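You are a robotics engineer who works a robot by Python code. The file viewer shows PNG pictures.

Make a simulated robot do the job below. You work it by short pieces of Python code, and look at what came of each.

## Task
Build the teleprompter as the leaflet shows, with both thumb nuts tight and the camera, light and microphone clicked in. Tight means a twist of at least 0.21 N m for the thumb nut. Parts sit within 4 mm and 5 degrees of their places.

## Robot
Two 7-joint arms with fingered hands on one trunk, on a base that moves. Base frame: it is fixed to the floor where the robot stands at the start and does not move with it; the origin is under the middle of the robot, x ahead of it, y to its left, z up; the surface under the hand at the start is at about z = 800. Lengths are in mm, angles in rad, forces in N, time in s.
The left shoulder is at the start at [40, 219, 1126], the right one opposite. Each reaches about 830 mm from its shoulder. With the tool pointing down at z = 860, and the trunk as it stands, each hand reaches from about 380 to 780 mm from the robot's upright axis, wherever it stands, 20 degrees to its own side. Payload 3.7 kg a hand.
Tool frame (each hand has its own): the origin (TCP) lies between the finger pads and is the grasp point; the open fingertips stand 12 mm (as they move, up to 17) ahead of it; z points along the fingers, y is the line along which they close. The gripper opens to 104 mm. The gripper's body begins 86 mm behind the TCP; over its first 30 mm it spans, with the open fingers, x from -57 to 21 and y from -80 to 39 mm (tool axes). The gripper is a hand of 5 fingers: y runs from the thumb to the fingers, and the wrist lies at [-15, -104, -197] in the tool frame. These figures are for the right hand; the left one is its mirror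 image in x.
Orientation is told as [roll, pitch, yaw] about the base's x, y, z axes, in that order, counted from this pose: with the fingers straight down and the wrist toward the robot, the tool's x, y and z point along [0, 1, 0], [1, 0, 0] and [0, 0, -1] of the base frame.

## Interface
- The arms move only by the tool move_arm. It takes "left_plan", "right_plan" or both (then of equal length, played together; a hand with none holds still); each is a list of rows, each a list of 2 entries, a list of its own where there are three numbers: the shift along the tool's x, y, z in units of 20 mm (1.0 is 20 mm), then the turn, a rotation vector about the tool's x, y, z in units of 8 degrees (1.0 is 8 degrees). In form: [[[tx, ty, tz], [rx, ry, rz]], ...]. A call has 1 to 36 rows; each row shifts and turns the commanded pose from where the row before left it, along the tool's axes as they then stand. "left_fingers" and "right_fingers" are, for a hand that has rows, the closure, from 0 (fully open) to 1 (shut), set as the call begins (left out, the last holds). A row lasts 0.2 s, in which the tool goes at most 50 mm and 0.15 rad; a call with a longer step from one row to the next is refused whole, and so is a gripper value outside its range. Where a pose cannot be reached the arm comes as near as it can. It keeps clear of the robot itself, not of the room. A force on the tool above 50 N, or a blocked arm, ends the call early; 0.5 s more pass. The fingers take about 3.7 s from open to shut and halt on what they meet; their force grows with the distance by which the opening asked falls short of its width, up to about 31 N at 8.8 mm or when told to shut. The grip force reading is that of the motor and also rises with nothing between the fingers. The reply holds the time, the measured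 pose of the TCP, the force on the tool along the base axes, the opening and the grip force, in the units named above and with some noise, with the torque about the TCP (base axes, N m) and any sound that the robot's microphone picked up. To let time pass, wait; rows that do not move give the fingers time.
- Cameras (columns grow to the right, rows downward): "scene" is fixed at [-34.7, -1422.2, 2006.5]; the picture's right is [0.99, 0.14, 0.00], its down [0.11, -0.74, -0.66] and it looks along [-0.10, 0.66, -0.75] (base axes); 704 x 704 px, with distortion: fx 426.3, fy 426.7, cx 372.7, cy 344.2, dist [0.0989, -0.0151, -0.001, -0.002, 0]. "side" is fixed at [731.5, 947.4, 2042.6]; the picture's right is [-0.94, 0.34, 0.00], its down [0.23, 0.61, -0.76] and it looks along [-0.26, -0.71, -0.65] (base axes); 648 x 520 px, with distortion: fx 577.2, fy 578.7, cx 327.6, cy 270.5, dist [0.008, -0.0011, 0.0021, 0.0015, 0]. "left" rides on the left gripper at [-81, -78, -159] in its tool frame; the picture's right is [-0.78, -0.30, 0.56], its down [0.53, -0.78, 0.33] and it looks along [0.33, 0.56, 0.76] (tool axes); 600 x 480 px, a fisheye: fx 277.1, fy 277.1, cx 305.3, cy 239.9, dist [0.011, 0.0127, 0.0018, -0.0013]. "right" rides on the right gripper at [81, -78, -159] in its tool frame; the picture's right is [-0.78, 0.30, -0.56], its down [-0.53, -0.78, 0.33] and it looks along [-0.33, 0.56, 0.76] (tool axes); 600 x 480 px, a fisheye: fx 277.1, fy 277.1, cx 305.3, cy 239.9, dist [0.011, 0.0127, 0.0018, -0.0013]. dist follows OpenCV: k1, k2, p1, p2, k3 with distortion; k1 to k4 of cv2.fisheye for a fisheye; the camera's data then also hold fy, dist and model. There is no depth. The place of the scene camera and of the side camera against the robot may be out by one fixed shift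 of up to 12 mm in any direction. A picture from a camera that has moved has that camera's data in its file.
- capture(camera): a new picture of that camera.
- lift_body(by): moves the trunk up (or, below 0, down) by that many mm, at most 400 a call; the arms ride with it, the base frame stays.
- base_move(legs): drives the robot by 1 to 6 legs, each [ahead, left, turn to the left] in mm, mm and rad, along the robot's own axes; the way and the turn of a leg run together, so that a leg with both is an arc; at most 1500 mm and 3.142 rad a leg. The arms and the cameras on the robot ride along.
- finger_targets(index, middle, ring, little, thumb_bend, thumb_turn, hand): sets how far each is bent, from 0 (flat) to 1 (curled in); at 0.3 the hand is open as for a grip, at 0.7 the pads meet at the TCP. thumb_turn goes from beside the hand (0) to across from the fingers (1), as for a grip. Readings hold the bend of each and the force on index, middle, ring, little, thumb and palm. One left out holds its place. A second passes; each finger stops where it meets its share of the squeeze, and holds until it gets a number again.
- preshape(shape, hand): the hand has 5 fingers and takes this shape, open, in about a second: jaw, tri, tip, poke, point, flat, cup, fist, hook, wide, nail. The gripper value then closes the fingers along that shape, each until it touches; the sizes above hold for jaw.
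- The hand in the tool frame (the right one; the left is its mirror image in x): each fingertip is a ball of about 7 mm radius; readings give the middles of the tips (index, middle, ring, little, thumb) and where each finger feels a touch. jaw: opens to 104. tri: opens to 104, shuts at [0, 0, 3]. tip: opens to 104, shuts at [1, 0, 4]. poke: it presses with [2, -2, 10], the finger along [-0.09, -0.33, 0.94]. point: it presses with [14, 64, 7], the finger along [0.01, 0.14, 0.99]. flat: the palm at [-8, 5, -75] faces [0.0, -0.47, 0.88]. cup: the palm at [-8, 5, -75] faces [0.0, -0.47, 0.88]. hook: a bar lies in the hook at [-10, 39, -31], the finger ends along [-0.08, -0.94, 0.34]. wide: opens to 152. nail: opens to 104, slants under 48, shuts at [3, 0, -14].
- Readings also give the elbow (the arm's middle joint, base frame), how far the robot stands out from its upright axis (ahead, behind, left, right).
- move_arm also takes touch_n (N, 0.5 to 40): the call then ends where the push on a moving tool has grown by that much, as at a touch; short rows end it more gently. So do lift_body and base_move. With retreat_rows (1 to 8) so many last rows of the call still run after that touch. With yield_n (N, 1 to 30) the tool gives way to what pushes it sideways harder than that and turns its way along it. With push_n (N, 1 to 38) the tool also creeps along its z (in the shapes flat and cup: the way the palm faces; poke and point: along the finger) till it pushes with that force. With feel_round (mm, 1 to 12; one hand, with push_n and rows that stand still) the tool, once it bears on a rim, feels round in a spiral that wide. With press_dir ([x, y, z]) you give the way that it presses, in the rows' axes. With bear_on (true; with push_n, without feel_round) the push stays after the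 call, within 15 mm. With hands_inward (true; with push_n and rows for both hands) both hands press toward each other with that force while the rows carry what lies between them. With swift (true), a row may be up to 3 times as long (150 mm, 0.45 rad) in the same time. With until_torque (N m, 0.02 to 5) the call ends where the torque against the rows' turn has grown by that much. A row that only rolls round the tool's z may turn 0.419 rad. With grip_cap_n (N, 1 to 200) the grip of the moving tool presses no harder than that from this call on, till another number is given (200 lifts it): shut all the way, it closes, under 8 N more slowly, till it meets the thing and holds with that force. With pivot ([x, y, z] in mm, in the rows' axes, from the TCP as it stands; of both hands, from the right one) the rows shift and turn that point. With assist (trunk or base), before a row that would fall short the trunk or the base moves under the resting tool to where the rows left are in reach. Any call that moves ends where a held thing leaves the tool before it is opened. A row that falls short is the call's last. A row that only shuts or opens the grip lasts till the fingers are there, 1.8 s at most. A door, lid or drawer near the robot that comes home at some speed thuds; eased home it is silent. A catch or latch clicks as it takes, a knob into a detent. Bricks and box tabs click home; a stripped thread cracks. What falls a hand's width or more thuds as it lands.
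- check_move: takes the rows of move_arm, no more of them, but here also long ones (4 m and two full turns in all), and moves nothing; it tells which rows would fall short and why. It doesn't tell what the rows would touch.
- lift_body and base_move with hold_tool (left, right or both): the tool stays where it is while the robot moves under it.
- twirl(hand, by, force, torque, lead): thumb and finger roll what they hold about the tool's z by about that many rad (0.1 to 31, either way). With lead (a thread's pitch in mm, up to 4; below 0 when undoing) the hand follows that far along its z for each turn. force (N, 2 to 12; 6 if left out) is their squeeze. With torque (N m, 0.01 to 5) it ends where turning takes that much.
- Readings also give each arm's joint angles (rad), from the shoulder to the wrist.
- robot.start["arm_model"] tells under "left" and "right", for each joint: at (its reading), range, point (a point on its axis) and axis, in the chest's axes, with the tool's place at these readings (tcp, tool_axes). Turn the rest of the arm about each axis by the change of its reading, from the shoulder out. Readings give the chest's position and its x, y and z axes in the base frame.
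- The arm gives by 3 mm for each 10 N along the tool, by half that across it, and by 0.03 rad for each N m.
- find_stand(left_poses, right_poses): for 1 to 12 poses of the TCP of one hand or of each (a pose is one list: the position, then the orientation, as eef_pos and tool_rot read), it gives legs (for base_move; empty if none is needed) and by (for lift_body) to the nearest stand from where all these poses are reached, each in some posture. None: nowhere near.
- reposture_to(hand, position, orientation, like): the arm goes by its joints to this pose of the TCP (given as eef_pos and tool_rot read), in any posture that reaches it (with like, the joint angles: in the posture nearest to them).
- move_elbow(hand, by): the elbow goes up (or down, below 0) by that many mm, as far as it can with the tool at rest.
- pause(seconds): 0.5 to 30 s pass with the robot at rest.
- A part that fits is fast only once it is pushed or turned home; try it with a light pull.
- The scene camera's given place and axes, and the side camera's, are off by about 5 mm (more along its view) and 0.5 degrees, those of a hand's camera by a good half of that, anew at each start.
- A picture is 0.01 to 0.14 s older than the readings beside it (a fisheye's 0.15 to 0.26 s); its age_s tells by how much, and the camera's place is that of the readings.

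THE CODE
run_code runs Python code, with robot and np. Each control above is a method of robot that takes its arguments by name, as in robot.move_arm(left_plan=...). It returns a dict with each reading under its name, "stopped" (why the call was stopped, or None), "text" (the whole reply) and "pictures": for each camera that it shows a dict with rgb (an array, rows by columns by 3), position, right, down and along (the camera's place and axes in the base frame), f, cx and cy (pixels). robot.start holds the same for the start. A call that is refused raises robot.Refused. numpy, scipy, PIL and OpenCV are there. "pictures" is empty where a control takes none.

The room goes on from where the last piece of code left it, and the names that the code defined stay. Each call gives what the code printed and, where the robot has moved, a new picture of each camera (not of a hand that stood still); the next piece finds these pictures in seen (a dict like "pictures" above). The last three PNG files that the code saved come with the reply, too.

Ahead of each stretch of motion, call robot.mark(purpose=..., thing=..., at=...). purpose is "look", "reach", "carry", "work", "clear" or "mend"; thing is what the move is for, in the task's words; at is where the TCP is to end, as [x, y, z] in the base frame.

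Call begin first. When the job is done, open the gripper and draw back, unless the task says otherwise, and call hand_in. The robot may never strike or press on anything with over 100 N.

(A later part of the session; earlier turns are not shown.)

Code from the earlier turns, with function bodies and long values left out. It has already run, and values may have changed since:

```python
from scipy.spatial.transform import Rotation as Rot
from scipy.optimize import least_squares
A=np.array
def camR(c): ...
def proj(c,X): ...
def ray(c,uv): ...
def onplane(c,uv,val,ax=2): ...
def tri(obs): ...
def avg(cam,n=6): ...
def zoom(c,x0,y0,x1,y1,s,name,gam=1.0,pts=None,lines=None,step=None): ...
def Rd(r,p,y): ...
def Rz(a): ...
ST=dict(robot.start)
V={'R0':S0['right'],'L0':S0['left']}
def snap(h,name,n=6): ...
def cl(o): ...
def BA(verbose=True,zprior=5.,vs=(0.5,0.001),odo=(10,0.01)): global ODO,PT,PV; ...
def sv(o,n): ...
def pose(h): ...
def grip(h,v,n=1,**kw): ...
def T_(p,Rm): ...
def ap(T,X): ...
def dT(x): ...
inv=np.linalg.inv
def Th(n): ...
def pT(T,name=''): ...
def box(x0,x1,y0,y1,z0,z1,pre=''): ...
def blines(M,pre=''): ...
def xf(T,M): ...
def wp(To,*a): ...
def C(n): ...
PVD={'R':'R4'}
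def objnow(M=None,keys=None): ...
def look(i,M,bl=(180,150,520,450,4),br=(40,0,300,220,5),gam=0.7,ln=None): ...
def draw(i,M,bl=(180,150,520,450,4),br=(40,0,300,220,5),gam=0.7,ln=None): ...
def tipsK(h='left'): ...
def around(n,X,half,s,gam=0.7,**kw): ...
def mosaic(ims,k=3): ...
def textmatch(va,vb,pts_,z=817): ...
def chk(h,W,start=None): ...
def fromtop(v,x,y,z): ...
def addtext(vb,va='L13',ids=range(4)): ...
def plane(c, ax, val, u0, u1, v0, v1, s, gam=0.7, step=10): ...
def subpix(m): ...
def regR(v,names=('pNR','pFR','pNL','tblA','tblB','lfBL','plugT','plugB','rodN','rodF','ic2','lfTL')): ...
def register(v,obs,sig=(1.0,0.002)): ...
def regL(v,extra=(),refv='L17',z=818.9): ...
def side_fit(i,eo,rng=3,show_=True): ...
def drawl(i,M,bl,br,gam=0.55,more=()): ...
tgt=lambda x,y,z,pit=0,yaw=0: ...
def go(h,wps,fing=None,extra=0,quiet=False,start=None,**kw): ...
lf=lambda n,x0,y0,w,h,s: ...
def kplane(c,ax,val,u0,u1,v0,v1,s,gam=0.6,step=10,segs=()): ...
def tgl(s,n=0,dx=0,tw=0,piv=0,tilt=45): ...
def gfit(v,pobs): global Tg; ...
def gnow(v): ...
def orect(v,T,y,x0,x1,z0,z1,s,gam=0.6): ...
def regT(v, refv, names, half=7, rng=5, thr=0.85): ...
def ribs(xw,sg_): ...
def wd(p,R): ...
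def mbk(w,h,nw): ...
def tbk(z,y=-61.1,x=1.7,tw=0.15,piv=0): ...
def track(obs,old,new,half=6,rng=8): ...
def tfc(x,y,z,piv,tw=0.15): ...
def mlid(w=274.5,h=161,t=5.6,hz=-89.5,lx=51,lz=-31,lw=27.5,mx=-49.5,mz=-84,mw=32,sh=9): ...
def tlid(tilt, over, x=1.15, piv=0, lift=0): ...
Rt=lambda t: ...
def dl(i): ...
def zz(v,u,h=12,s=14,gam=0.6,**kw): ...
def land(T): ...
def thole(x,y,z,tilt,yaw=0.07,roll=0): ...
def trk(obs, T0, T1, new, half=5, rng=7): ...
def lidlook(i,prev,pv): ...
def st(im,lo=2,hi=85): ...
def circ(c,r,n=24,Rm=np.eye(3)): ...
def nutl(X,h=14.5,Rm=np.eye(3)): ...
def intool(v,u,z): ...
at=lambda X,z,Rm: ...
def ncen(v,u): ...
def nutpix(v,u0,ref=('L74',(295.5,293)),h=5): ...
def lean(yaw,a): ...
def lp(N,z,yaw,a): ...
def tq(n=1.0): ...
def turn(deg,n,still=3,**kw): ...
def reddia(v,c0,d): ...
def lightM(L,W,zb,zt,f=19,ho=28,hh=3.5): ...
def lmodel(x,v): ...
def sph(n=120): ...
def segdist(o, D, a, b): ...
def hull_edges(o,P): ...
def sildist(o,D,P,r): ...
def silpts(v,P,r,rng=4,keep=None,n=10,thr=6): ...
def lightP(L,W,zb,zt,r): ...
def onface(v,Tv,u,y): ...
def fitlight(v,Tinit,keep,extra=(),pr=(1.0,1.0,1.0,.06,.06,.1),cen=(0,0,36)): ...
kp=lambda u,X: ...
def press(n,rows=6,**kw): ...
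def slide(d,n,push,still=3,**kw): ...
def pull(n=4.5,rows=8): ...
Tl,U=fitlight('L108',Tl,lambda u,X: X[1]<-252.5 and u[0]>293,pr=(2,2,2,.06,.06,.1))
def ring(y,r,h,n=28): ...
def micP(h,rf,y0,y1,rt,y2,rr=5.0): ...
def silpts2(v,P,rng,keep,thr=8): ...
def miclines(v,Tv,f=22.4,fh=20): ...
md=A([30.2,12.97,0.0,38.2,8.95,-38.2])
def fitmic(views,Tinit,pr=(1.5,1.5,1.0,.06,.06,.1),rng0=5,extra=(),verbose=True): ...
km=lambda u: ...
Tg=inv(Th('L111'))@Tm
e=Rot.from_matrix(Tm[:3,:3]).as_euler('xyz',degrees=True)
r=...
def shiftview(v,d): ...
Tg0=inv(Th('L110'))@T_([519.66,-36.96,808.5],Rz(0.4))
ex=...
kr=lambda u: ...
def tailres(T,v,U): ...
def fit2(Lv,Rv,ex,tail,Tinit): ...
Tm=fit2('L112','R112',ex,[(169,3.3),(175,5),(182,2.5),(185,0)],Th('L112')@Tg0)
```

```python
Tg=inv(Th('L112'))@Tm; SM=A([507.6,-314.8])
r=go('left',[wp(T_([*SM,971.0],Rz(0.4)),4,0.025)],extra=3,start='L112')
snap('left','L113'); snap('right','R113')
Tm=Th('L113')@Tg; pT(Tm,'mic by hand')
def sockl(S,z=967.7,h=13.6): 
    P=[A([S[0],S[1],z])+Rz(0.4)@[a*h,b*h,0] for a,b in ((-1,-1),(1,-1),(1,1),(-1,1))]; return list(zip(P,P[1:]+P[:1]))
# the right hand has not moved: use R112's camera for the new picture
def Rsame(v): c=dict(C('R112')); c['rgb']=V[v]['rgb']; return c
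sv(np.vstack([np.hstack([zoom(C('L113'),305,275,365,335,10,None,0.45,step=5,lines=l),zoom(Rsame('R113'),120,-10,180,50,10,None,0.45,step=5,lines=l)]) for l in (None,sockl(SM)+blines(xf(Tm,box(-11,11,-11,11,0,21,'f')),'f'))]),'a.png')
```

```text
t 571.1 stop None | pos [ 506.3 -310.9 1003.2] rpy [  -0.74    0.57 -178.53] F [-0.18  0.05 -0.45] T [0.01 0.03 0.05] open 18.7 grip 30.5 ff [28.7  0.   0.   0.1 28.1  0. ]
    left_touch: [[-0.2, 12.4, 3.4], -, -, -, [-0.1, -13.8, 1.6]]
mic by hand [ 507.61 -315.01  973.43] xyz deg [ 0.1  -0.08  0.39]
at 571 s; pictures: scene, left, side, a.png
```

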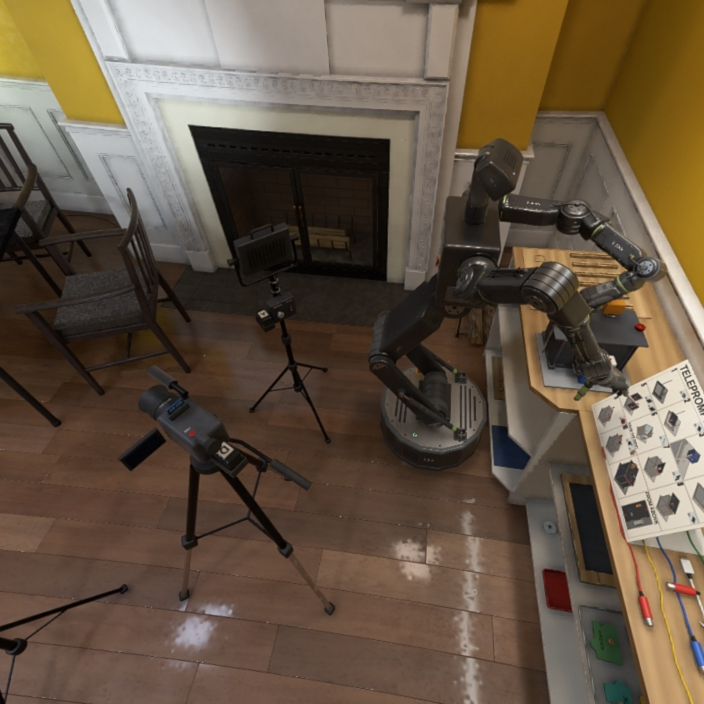

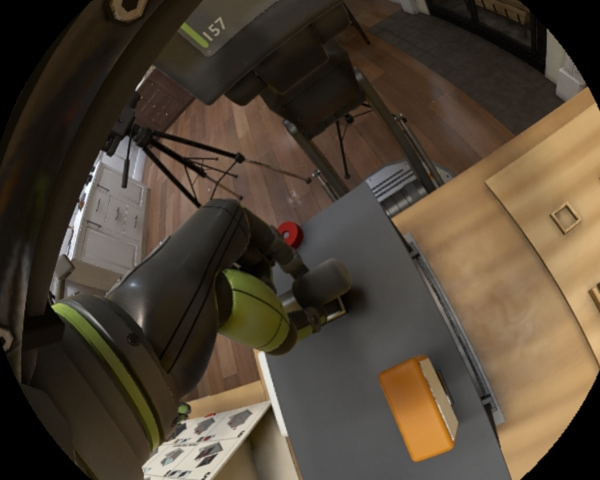

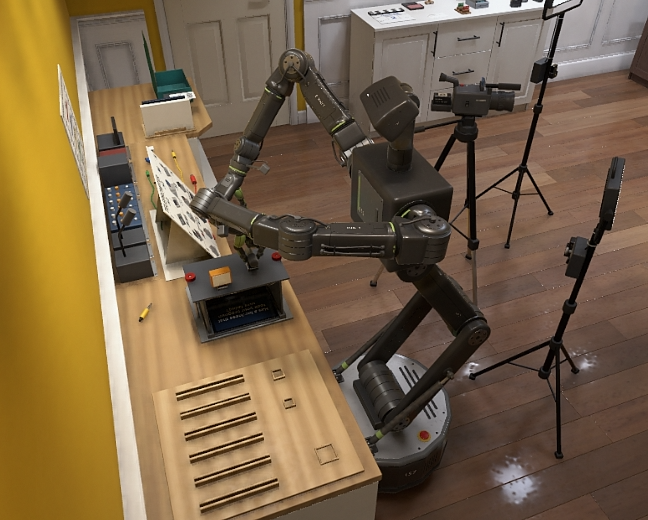

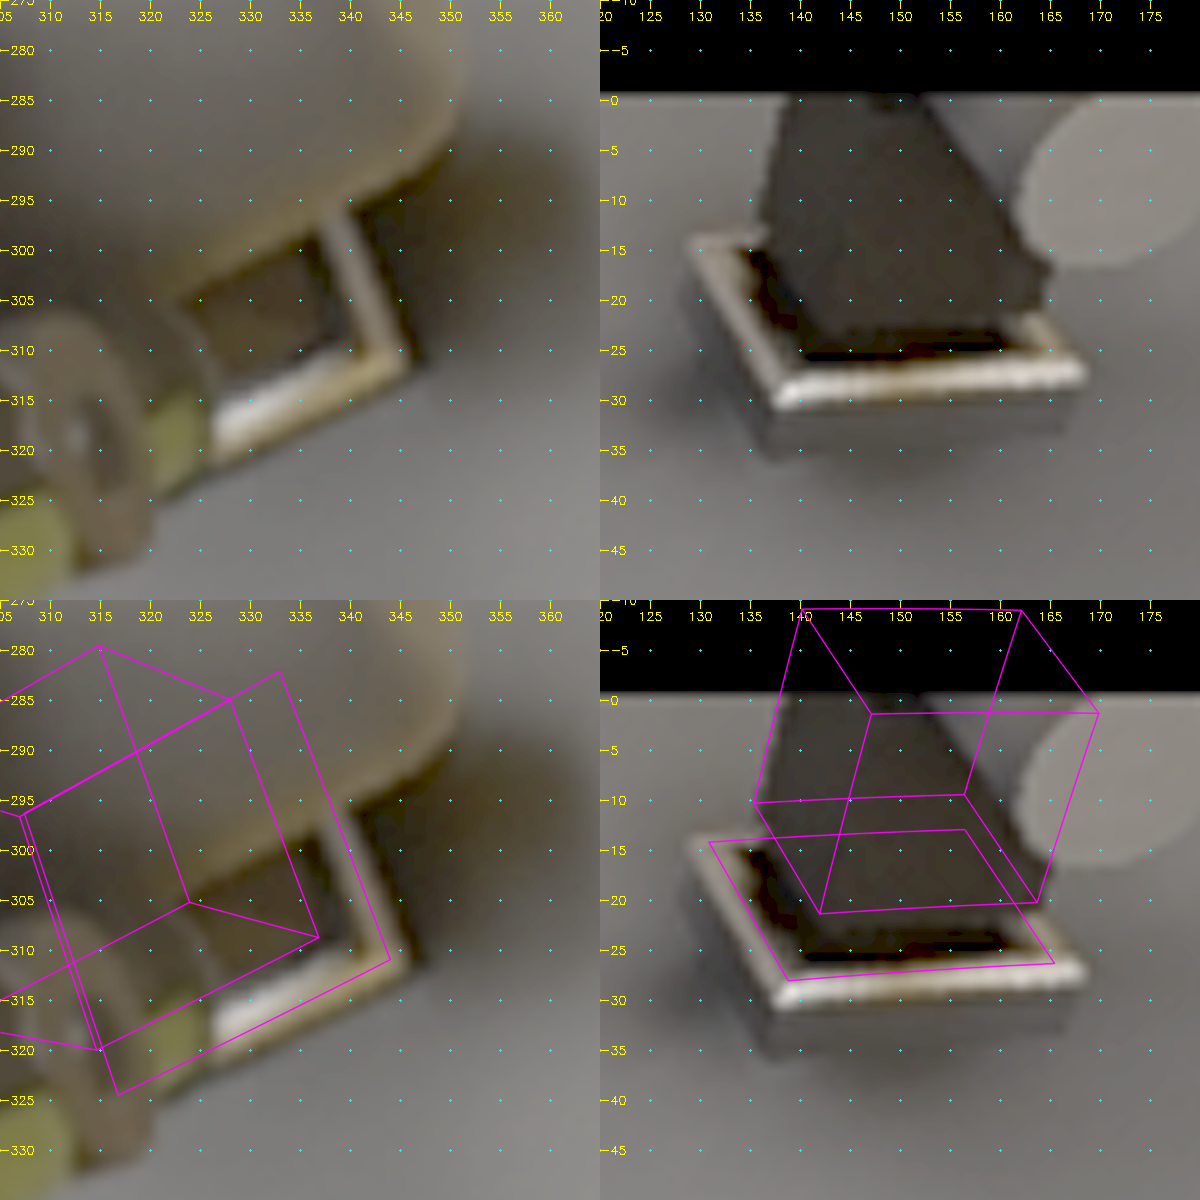

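```python
pa,Ra=V['L113']['pose']
r=go('left',[(pa+[-0.3,0,-3],Ra,1.5,0.1),(pa+[-0.3,0,-13],Ra,1.0,0.1)],start='L113',touch_n=4)
snap('left','L114'); snap('right','R114'); Tm=Th('L114')@Tg; pT(Tm,'mic by hand')
robot.mark(purpose="work",thing="microphone",at=[506,-311,992])
r=press(9,5)
snap('left','L115'); snap('right','R115'); Tm=Th('L115')@Tg; pT(Tm,'mic by hand')
sv(np.vstack([np.hstack([zoom(C('L'+k),305,275,365,335,10,None,0.45,step=5),zoom(Rsame('R'+k),120,-10,180,50,10,None,0.45,step=5)]) for k in ('114','115')]),'a.png')
```

```text
t 573.0 stop stopped in row 7 (left hand): the force on the tool changed by as much as was asked; the commanded pose now lies on the row's line, as far along as the tool got | pos [ 506.2 -310.2 1000.9] rpy [  -0.74    0.63 -178.48] F [-0.8 -0.2  1.5] T [-0.05  0.    0.01] open 18.7 grip 30.7 ff [28.7  0.1  0.   0.  28.1  0. ]
    left_touch: [[0.0, 12.1, 3.1], -, -, -, [0.1, -12.6, 1.8]]
    stopped in row 7 (left hand): the force on the tool changed by as much as was asked; the commanded pose now lies on the row's line, as far along as the tool got
mic by hand [ 505.37 -314.88  969.87] xyz deg [ 0.11 -0.04  0.31]
t 574.2 stop None | pos [ 507.4 -312.4  993.5] rpy [  -0.8     0.8  -178.42] F [ 1.48 -1.    2.54] T [-0.01  0.01  0.01] open 18.8 grip 30.8 ff [26.5  0.   0.   0.1 30.3  0.1]
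    left_touch: [[0.4, 11.2, 2.3], -, -, -, [-1.0, -13.5, 2.4]]
    heard: snap
mic by hand [ 506.68 -316.64  962.53] xyz deg [ 0.03 -0.23  0.49]
at 574 s; pictures: scene, left, side, a.png
```

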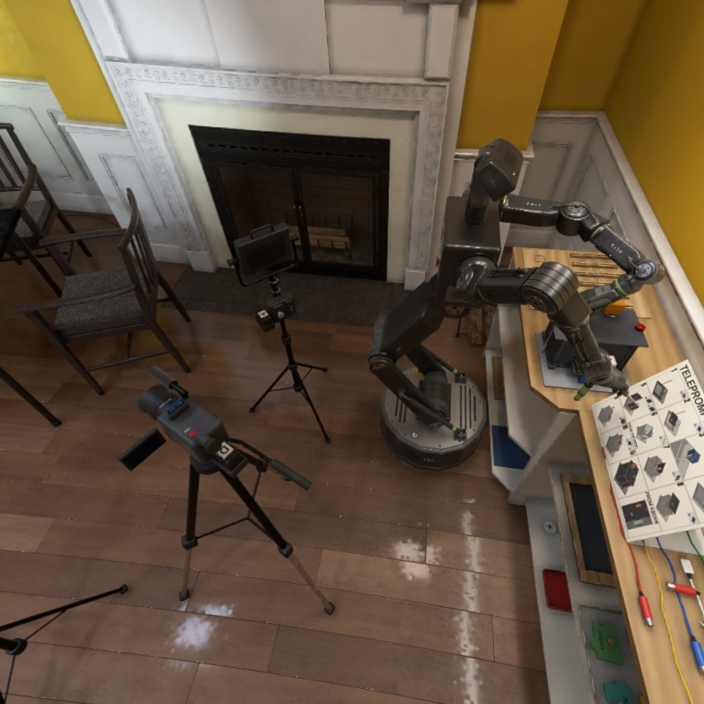

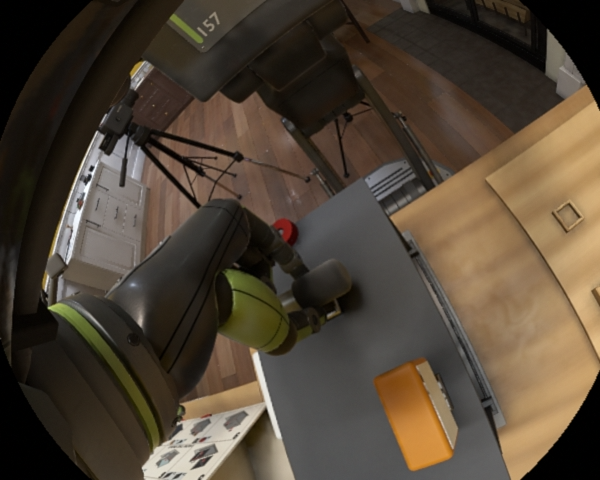

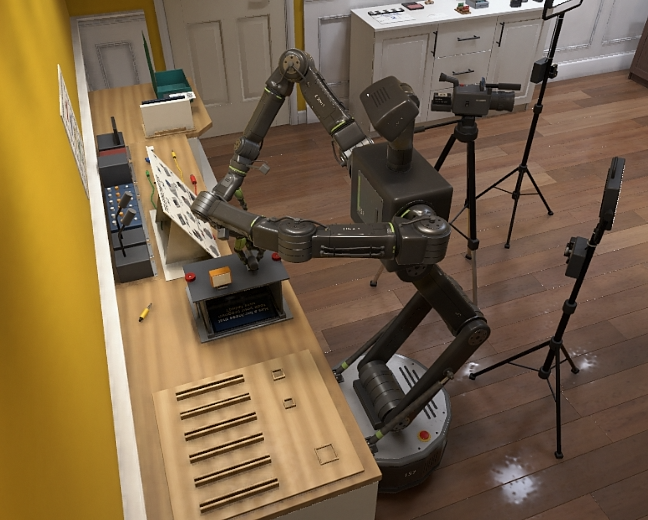

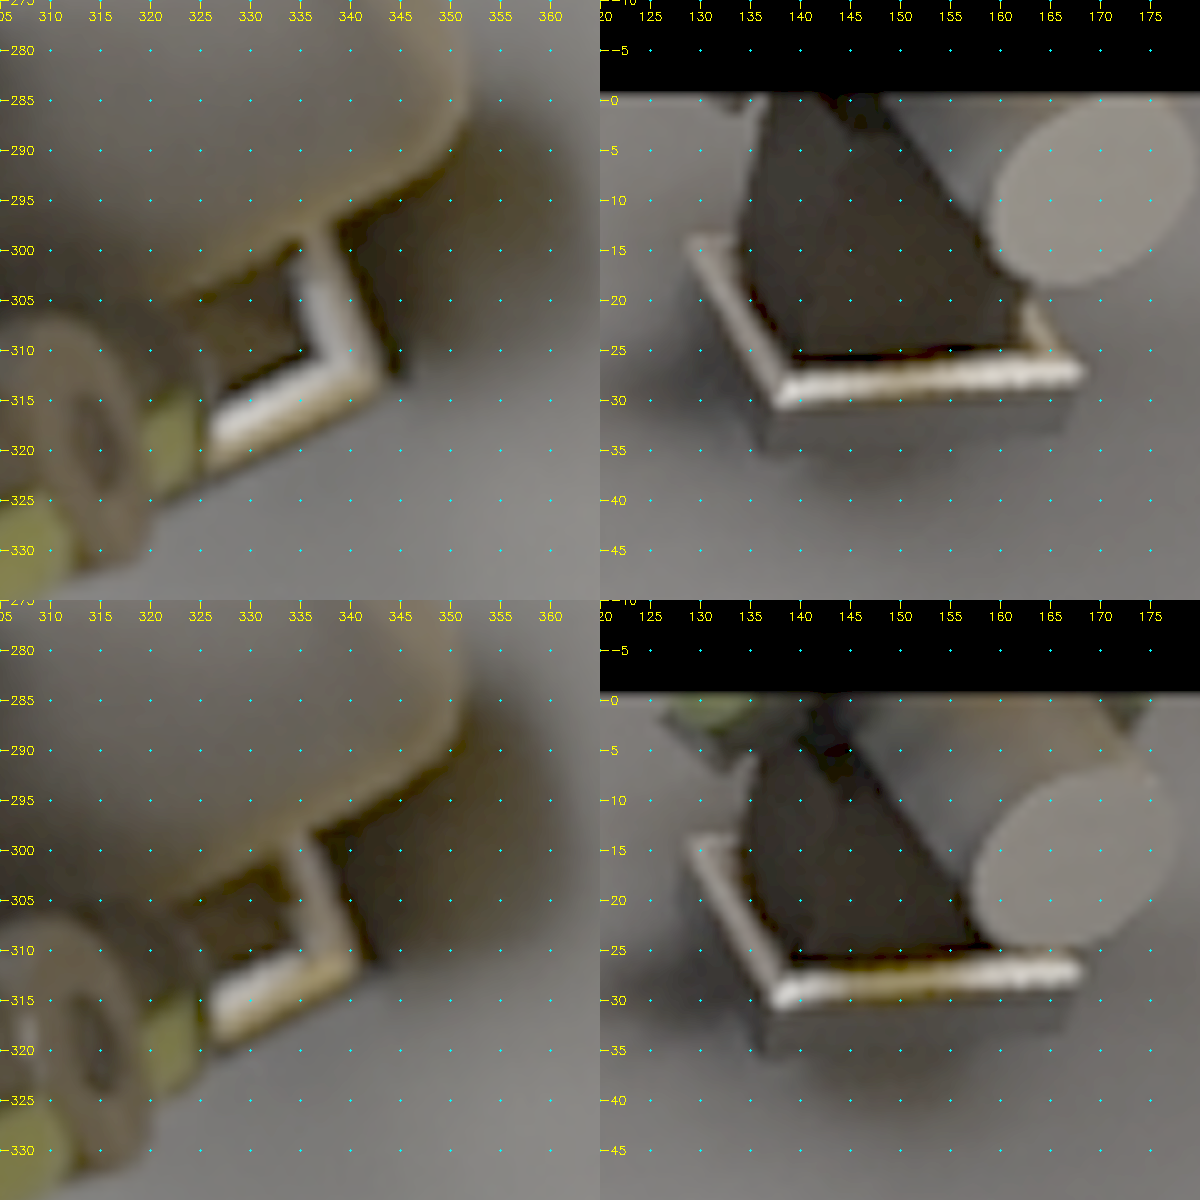

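```python
r=pull(3.5,6); snap('right','R116')
held=r['left_contact_force'][2]<-2 and r['left_eef_pos'][2]<999
print('held',held)
if held:
    r=press(14,6); print(r['left_contact_force']); snap('right','R117'); snap('left','L117'); pT(Th('L117')@Tg,'mic by hand')
    sv(np.hstack([zoom(Rsame('R'+k),120,-10,180,50,8,None,0.45,step=5) for k in ('115','116','117')]),'a.png')
```

```text
t 575.5 stop None | pos [ 505.1 -312.4  995.1] rpy [  -0.69    0.69 -178.53] F [ 2.76 -2.97 -3.87] T [-0.01  0.06  0.05] open 18.7 grip 30.9 ff [26.5  0.   0.1  0.  29.5  0.1]
    left_touch: [[-0.2, 12.7, 3.0], -, -, -, [0.5, -13.6, 1.8]]
[3.7, -2.7, -3.2]
held True
t 576.9 stop None | pos [ 506.2 -311.5  992.5] rpy [  -0.57    0.8  -178.36] F [ 4.21 -3.13 11.77] T [ 0.01 -0.03  0.08] open 18.9 grip 31.4 ff [27.1  0.   0.   0.  30.6  0. ]
    left_touch: [[0.4, 12.0, 3.9], -, -, -, [0.0, -13.4, 1.4]]
[4.4, -3.5, 13.0]
mic by hand [ 506.61 -316.35  961.6 ] xyz deg [-0.04 -0.26  0.39]
at 577 s; pictures: scene, side, a.png
```

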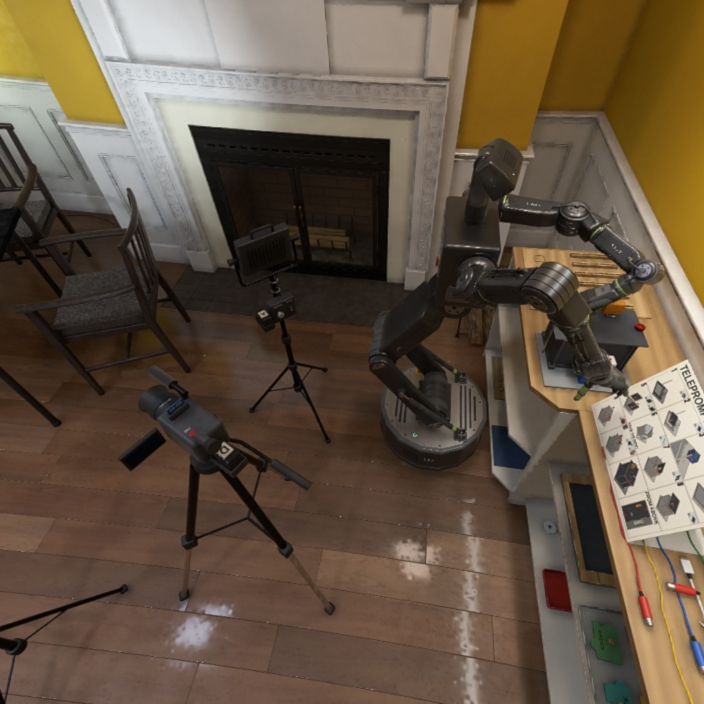

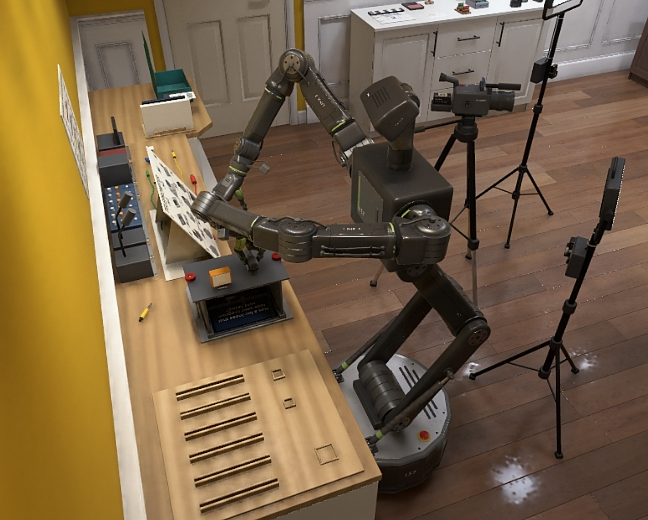

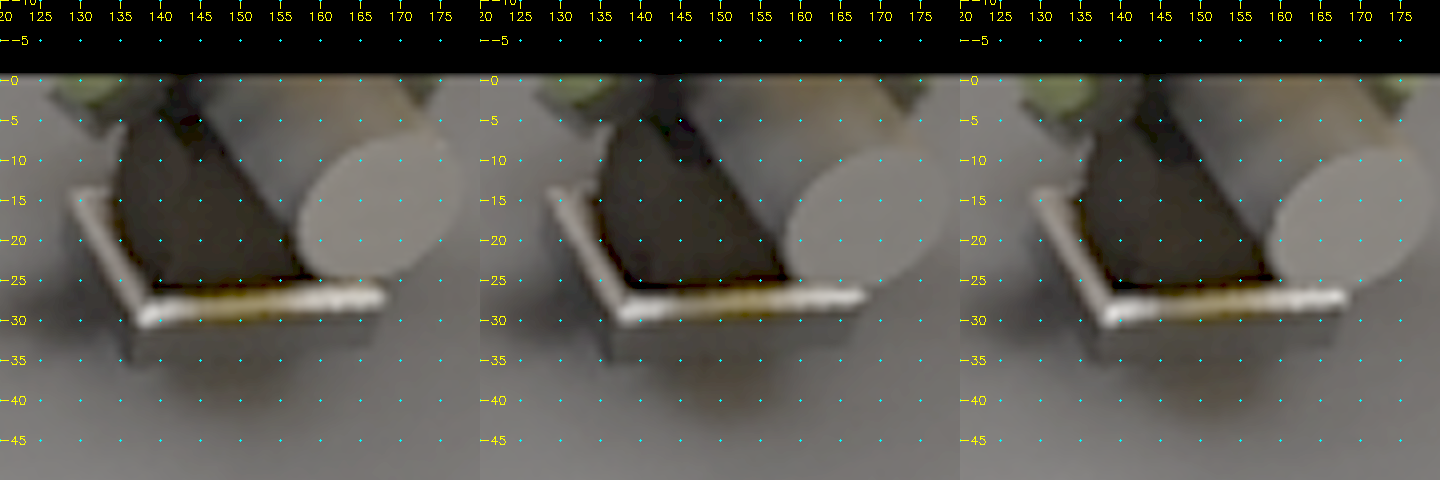

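```python
robot.mark(purpose="clear",thing="microphone",at=[500,-20,1010])
r=slide([1.0,-0.8,0],2,2,2)
r=grip('left',cl(48),3)
pa,Ra=pose('left')
r=go('left',[(pa+[0,0,32],Ra,11,0.1),(pa+[-3,10,55],Rd(0,0,-175),25,0.1)],extra=1)
snap('left','L118')
r=go('left',[([495,-170,1060],Rd(0,0,-140),40,0.14),([500,-20,1010],Rd(0,0,-100),35,0.14)],fing=0.0,extra=3)
snap('left','L119'); snap('right','R119')
sv(np.hstack([V['L118']['rgb'],V['R119']['rgb']]).astype(np.uint8),'a.png')
sv(around('L119',[555,-290,910],130,4,0.55),'b.png')
```

```text
t 578.1 stop None | pos [ 506.5 -311.5  993.9] rpy [  -0.74    0.63 -178.59] F [-0.06 -2.13  1.69] T [0.01 0.03 0.04] open 18.6 grip 30.9 ff [28.7  0.   0.1  0.  28.5  0. ]
    left_touch: [[0.6, 11.9, 3.3], -, -, -, [-0.3, -13.2, 1.6]]
t 580.0 stop None | pos [ 506.5 -311.4  993.4] rpy [  -0.74    0.74 -178.59] F [ 0.04 -0.53  0.14] T [ 0.03  0.01 -0.03] open 48.8 grip 0.0 ff [0. 0. 0. 0. 0. 0.]
t 581.7 stop None | pos [ 502.7 -301.5 1048.6] rpy [   0.17   -0.06 -174.87] F [ 0.3  0.2 -0.3] T [0.   0.03 0.  ] open 48.8 grip 0.1 ff [0.1 0.  0.  0.  0.  0. ]
t 584.3 stop None | pos [ 499.5  -19.  1007.5] rpy [   0.     -0.11 -100.1 ] F [0.23 0.4  0.12] T [-0.03  0.01 -0.01] open 92.2 grip 0.0 ff [0.1 0.1 0.  0.  0.  0. ]
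at 586 s; pictures: scene, left, side, a.png, b.png
```

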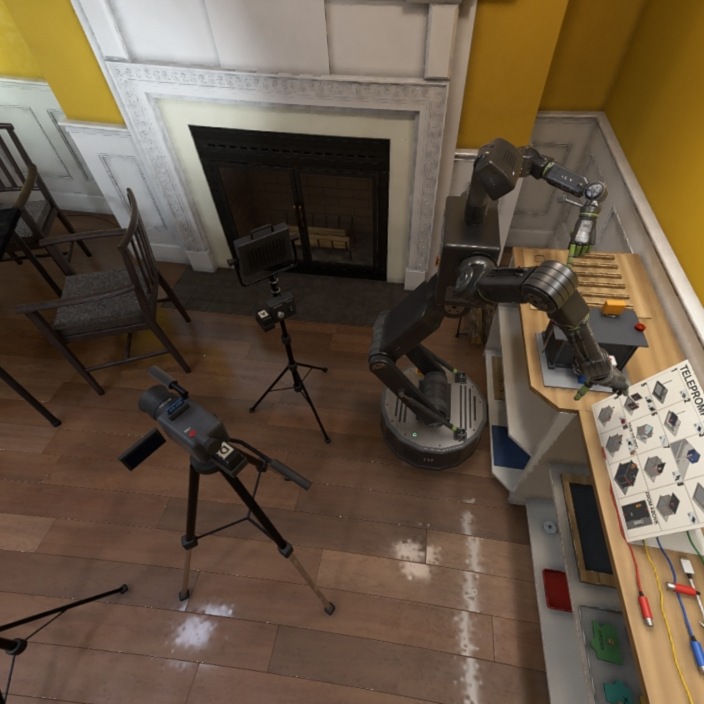

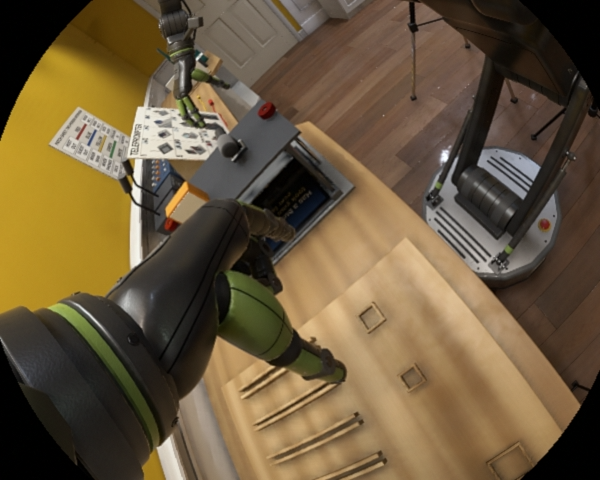

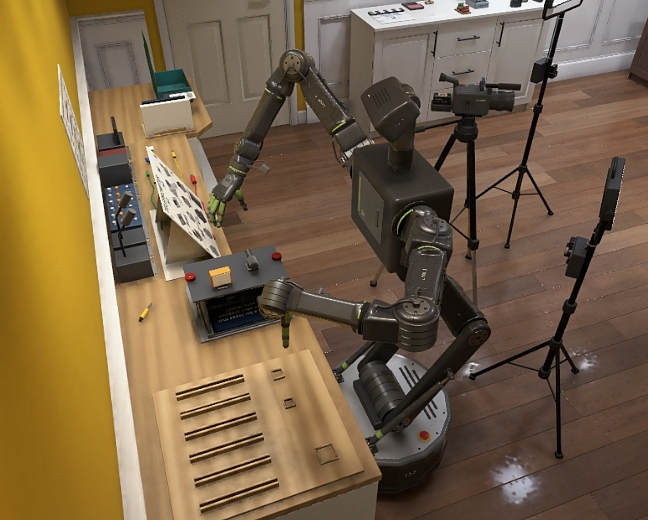

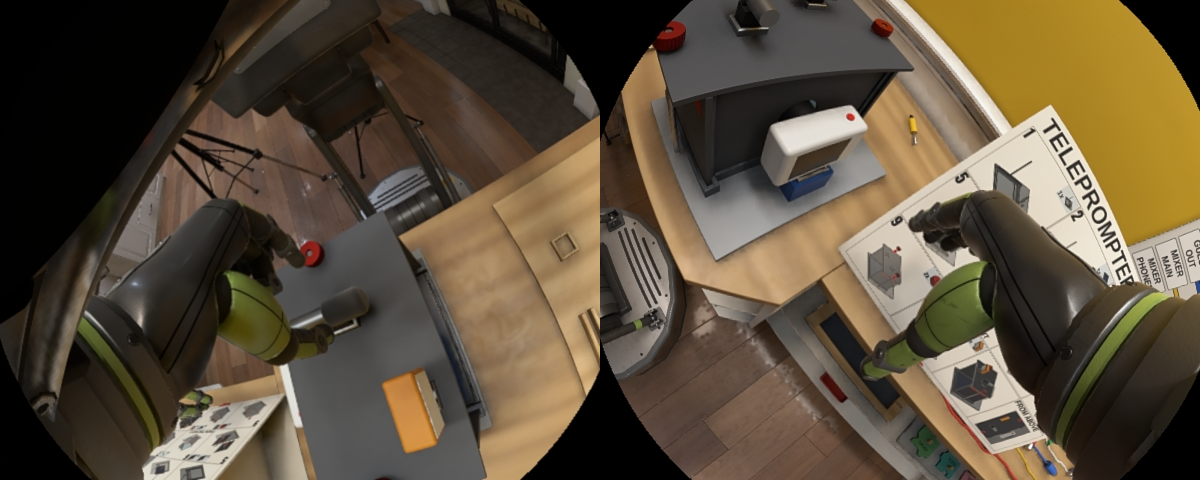

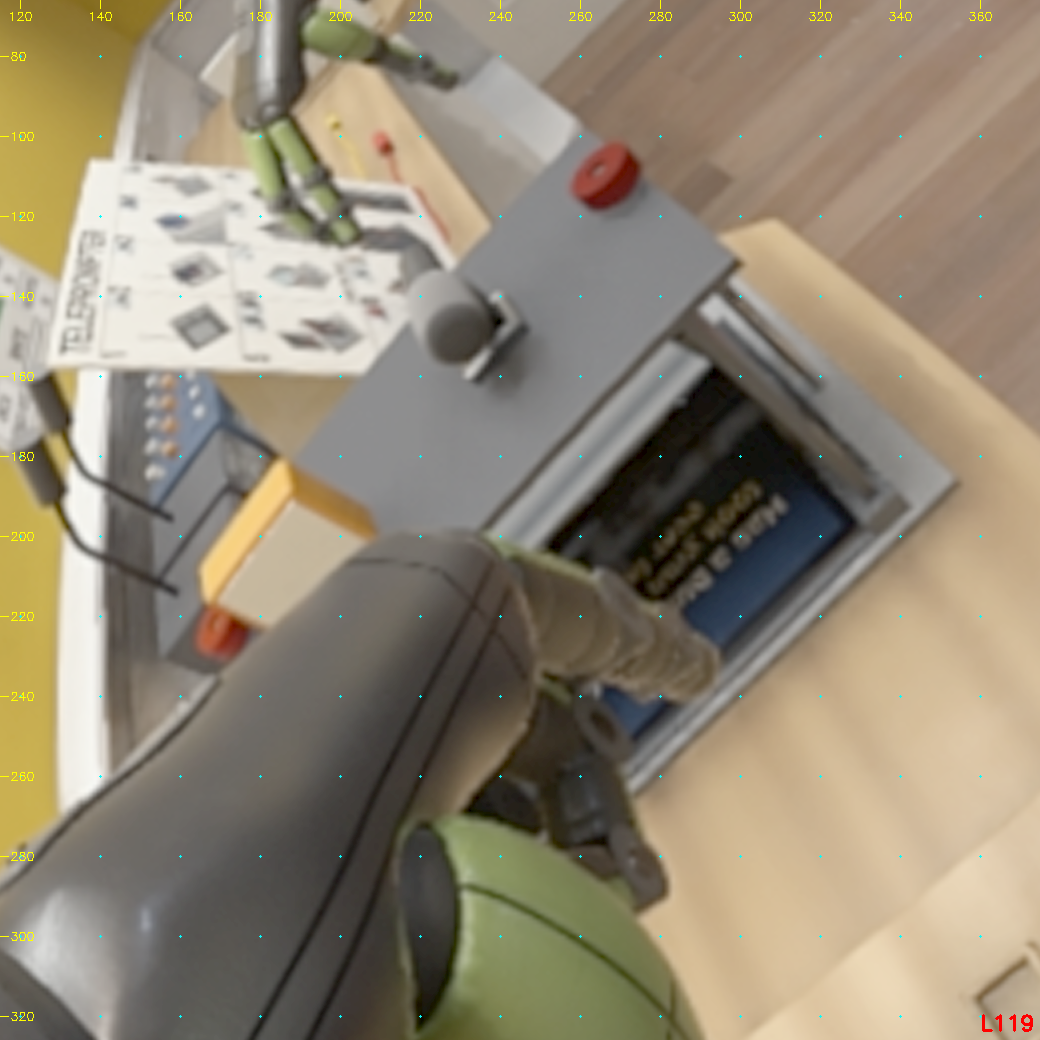

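```python
cs=avg('side',8); cc=avg('scene',8)
sv(np.hstack([zoom(C('R119'),330,340,450,460,6,None,0.7),zoom(cs,175,230,295,350,6,None,0.7)]),'a.png')
s0=robot.start['pictures']
sv(np.vstack([np.hstack([zoom(s0['side'],80,60,390,520,1.6,None,0.8,step=100),zoom(cs,80,60,390,520,1.6,None,0.8,step=100)]),np.hstack([zoom(s0['scene'],394,230,704,690,1.6,None,0.8,step=100),zoom(cc,394,230,704,690,1.6,None,0.8,step=100)])]),'b.png')
sv(np.vstack([zoom(C(v),40,0,330,210,3.5,None,0.6,step=50) for v in ('R87','R119')]),'c.png')
for v in ('L118',):
    T1=fitlight(v,Tl,lambda u,X: X[1]<-256,pr=(2,2,2,.06,.06,.1))[0]; pT(T1,'light')
```

```text
n 51 med 0.05 dx [0.65 1.24 0.18] [-0.95 -0.58  0.59] sd [0.16 0.78 0.81 2.65 0.47 0.35]
light [ 607.7  -265.54  960.19] xyz deg [0.49 0.37 2.4 ]
at 590 s; pictures: a.png, b.png, c.png
```

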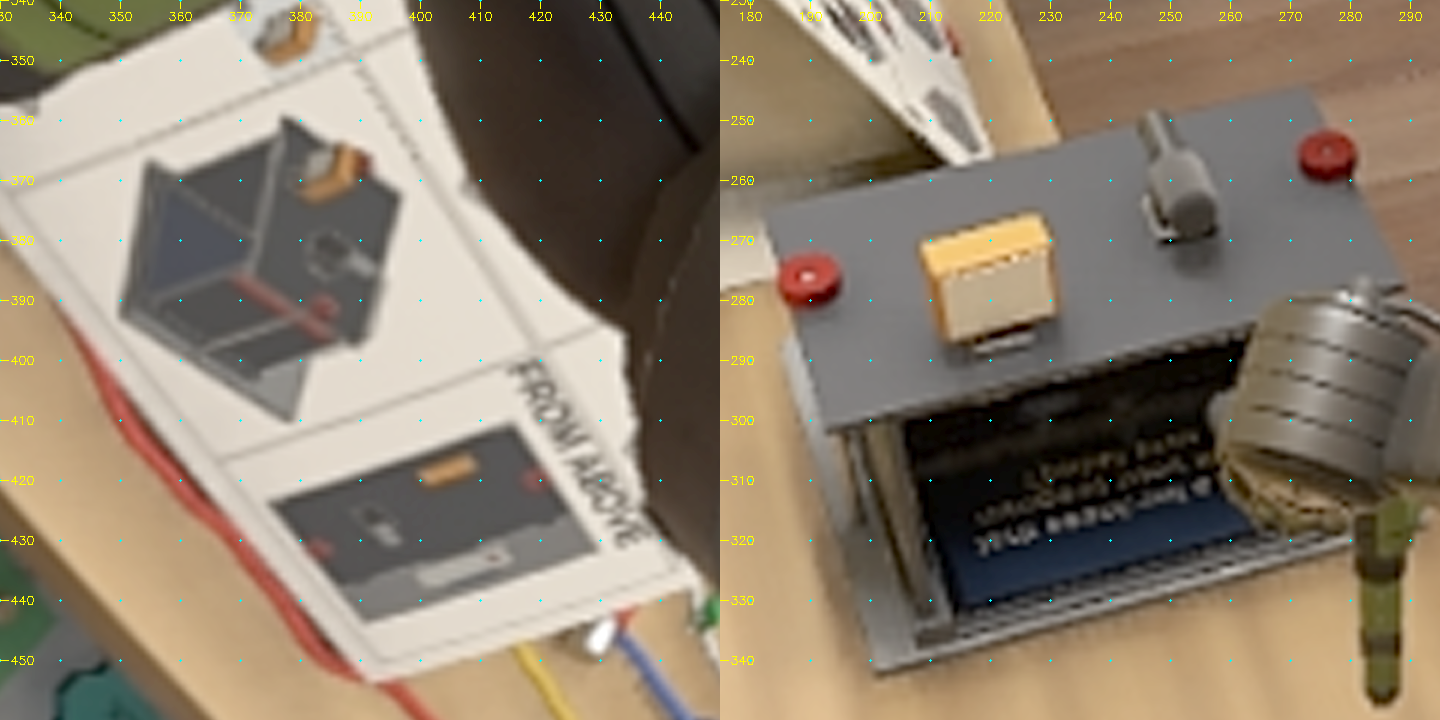

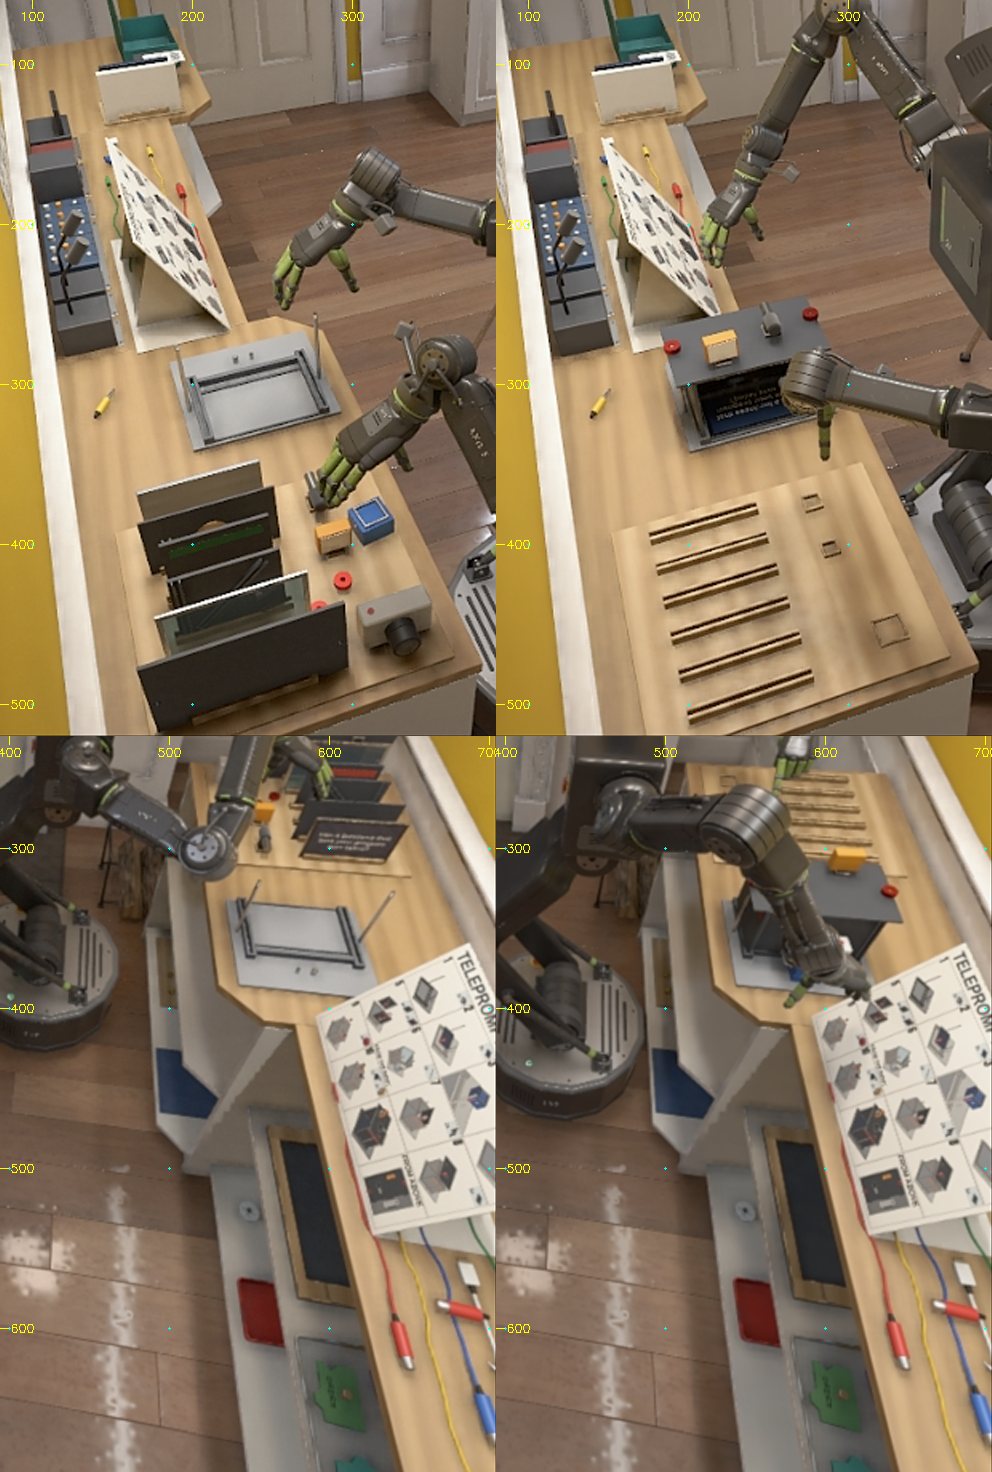

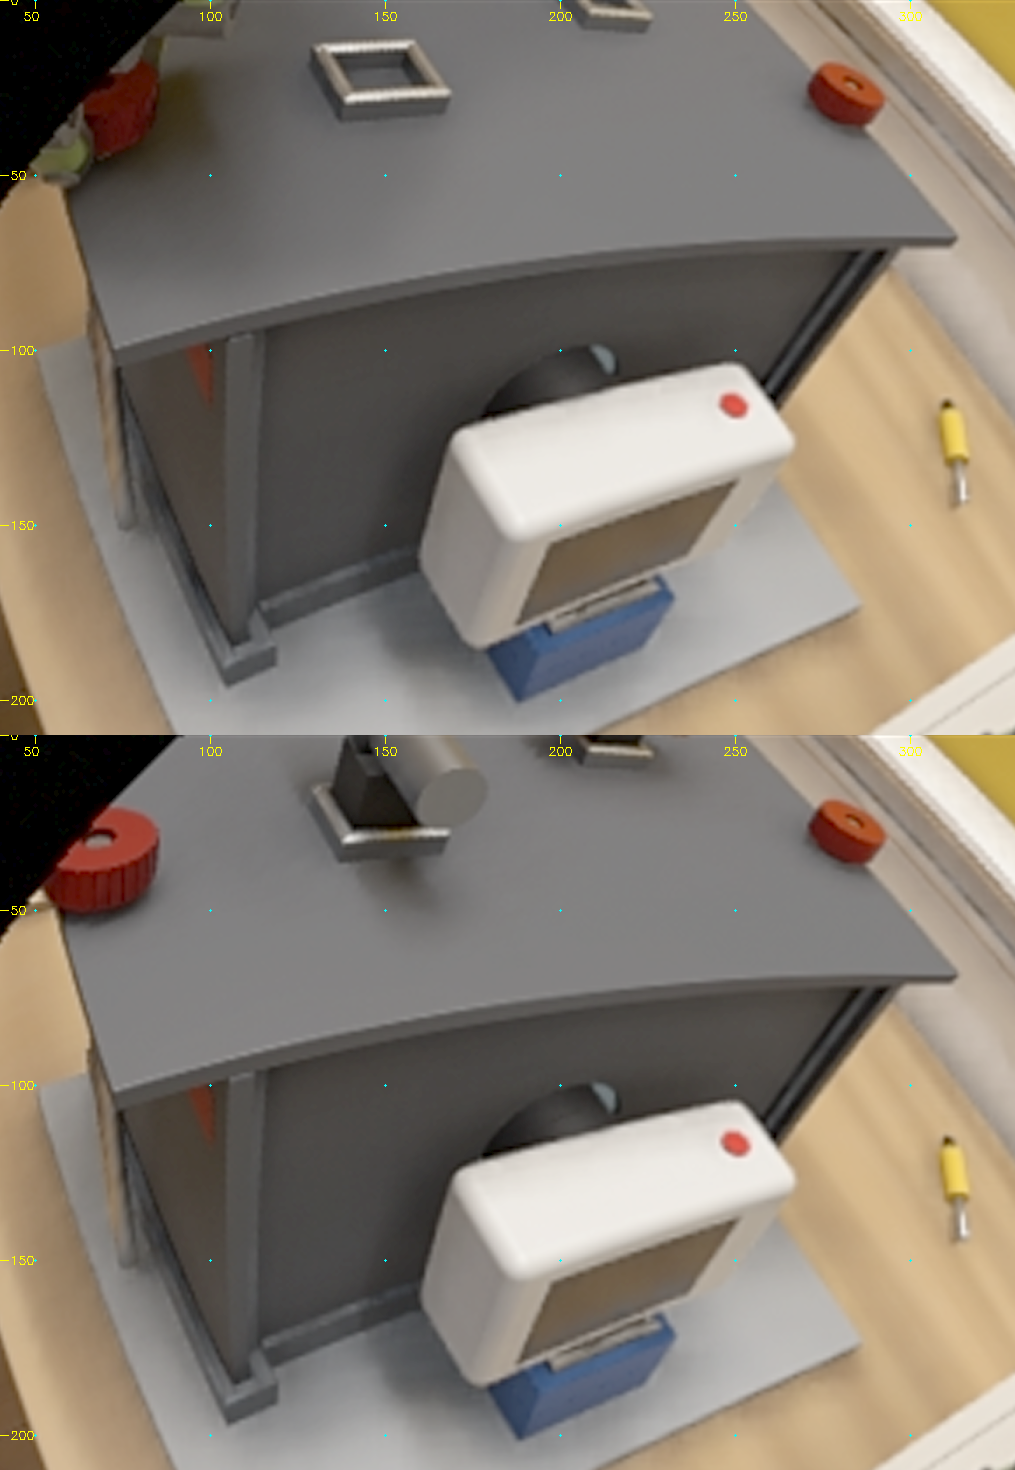

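Request:
hand_in()

```text
Handed in.
```

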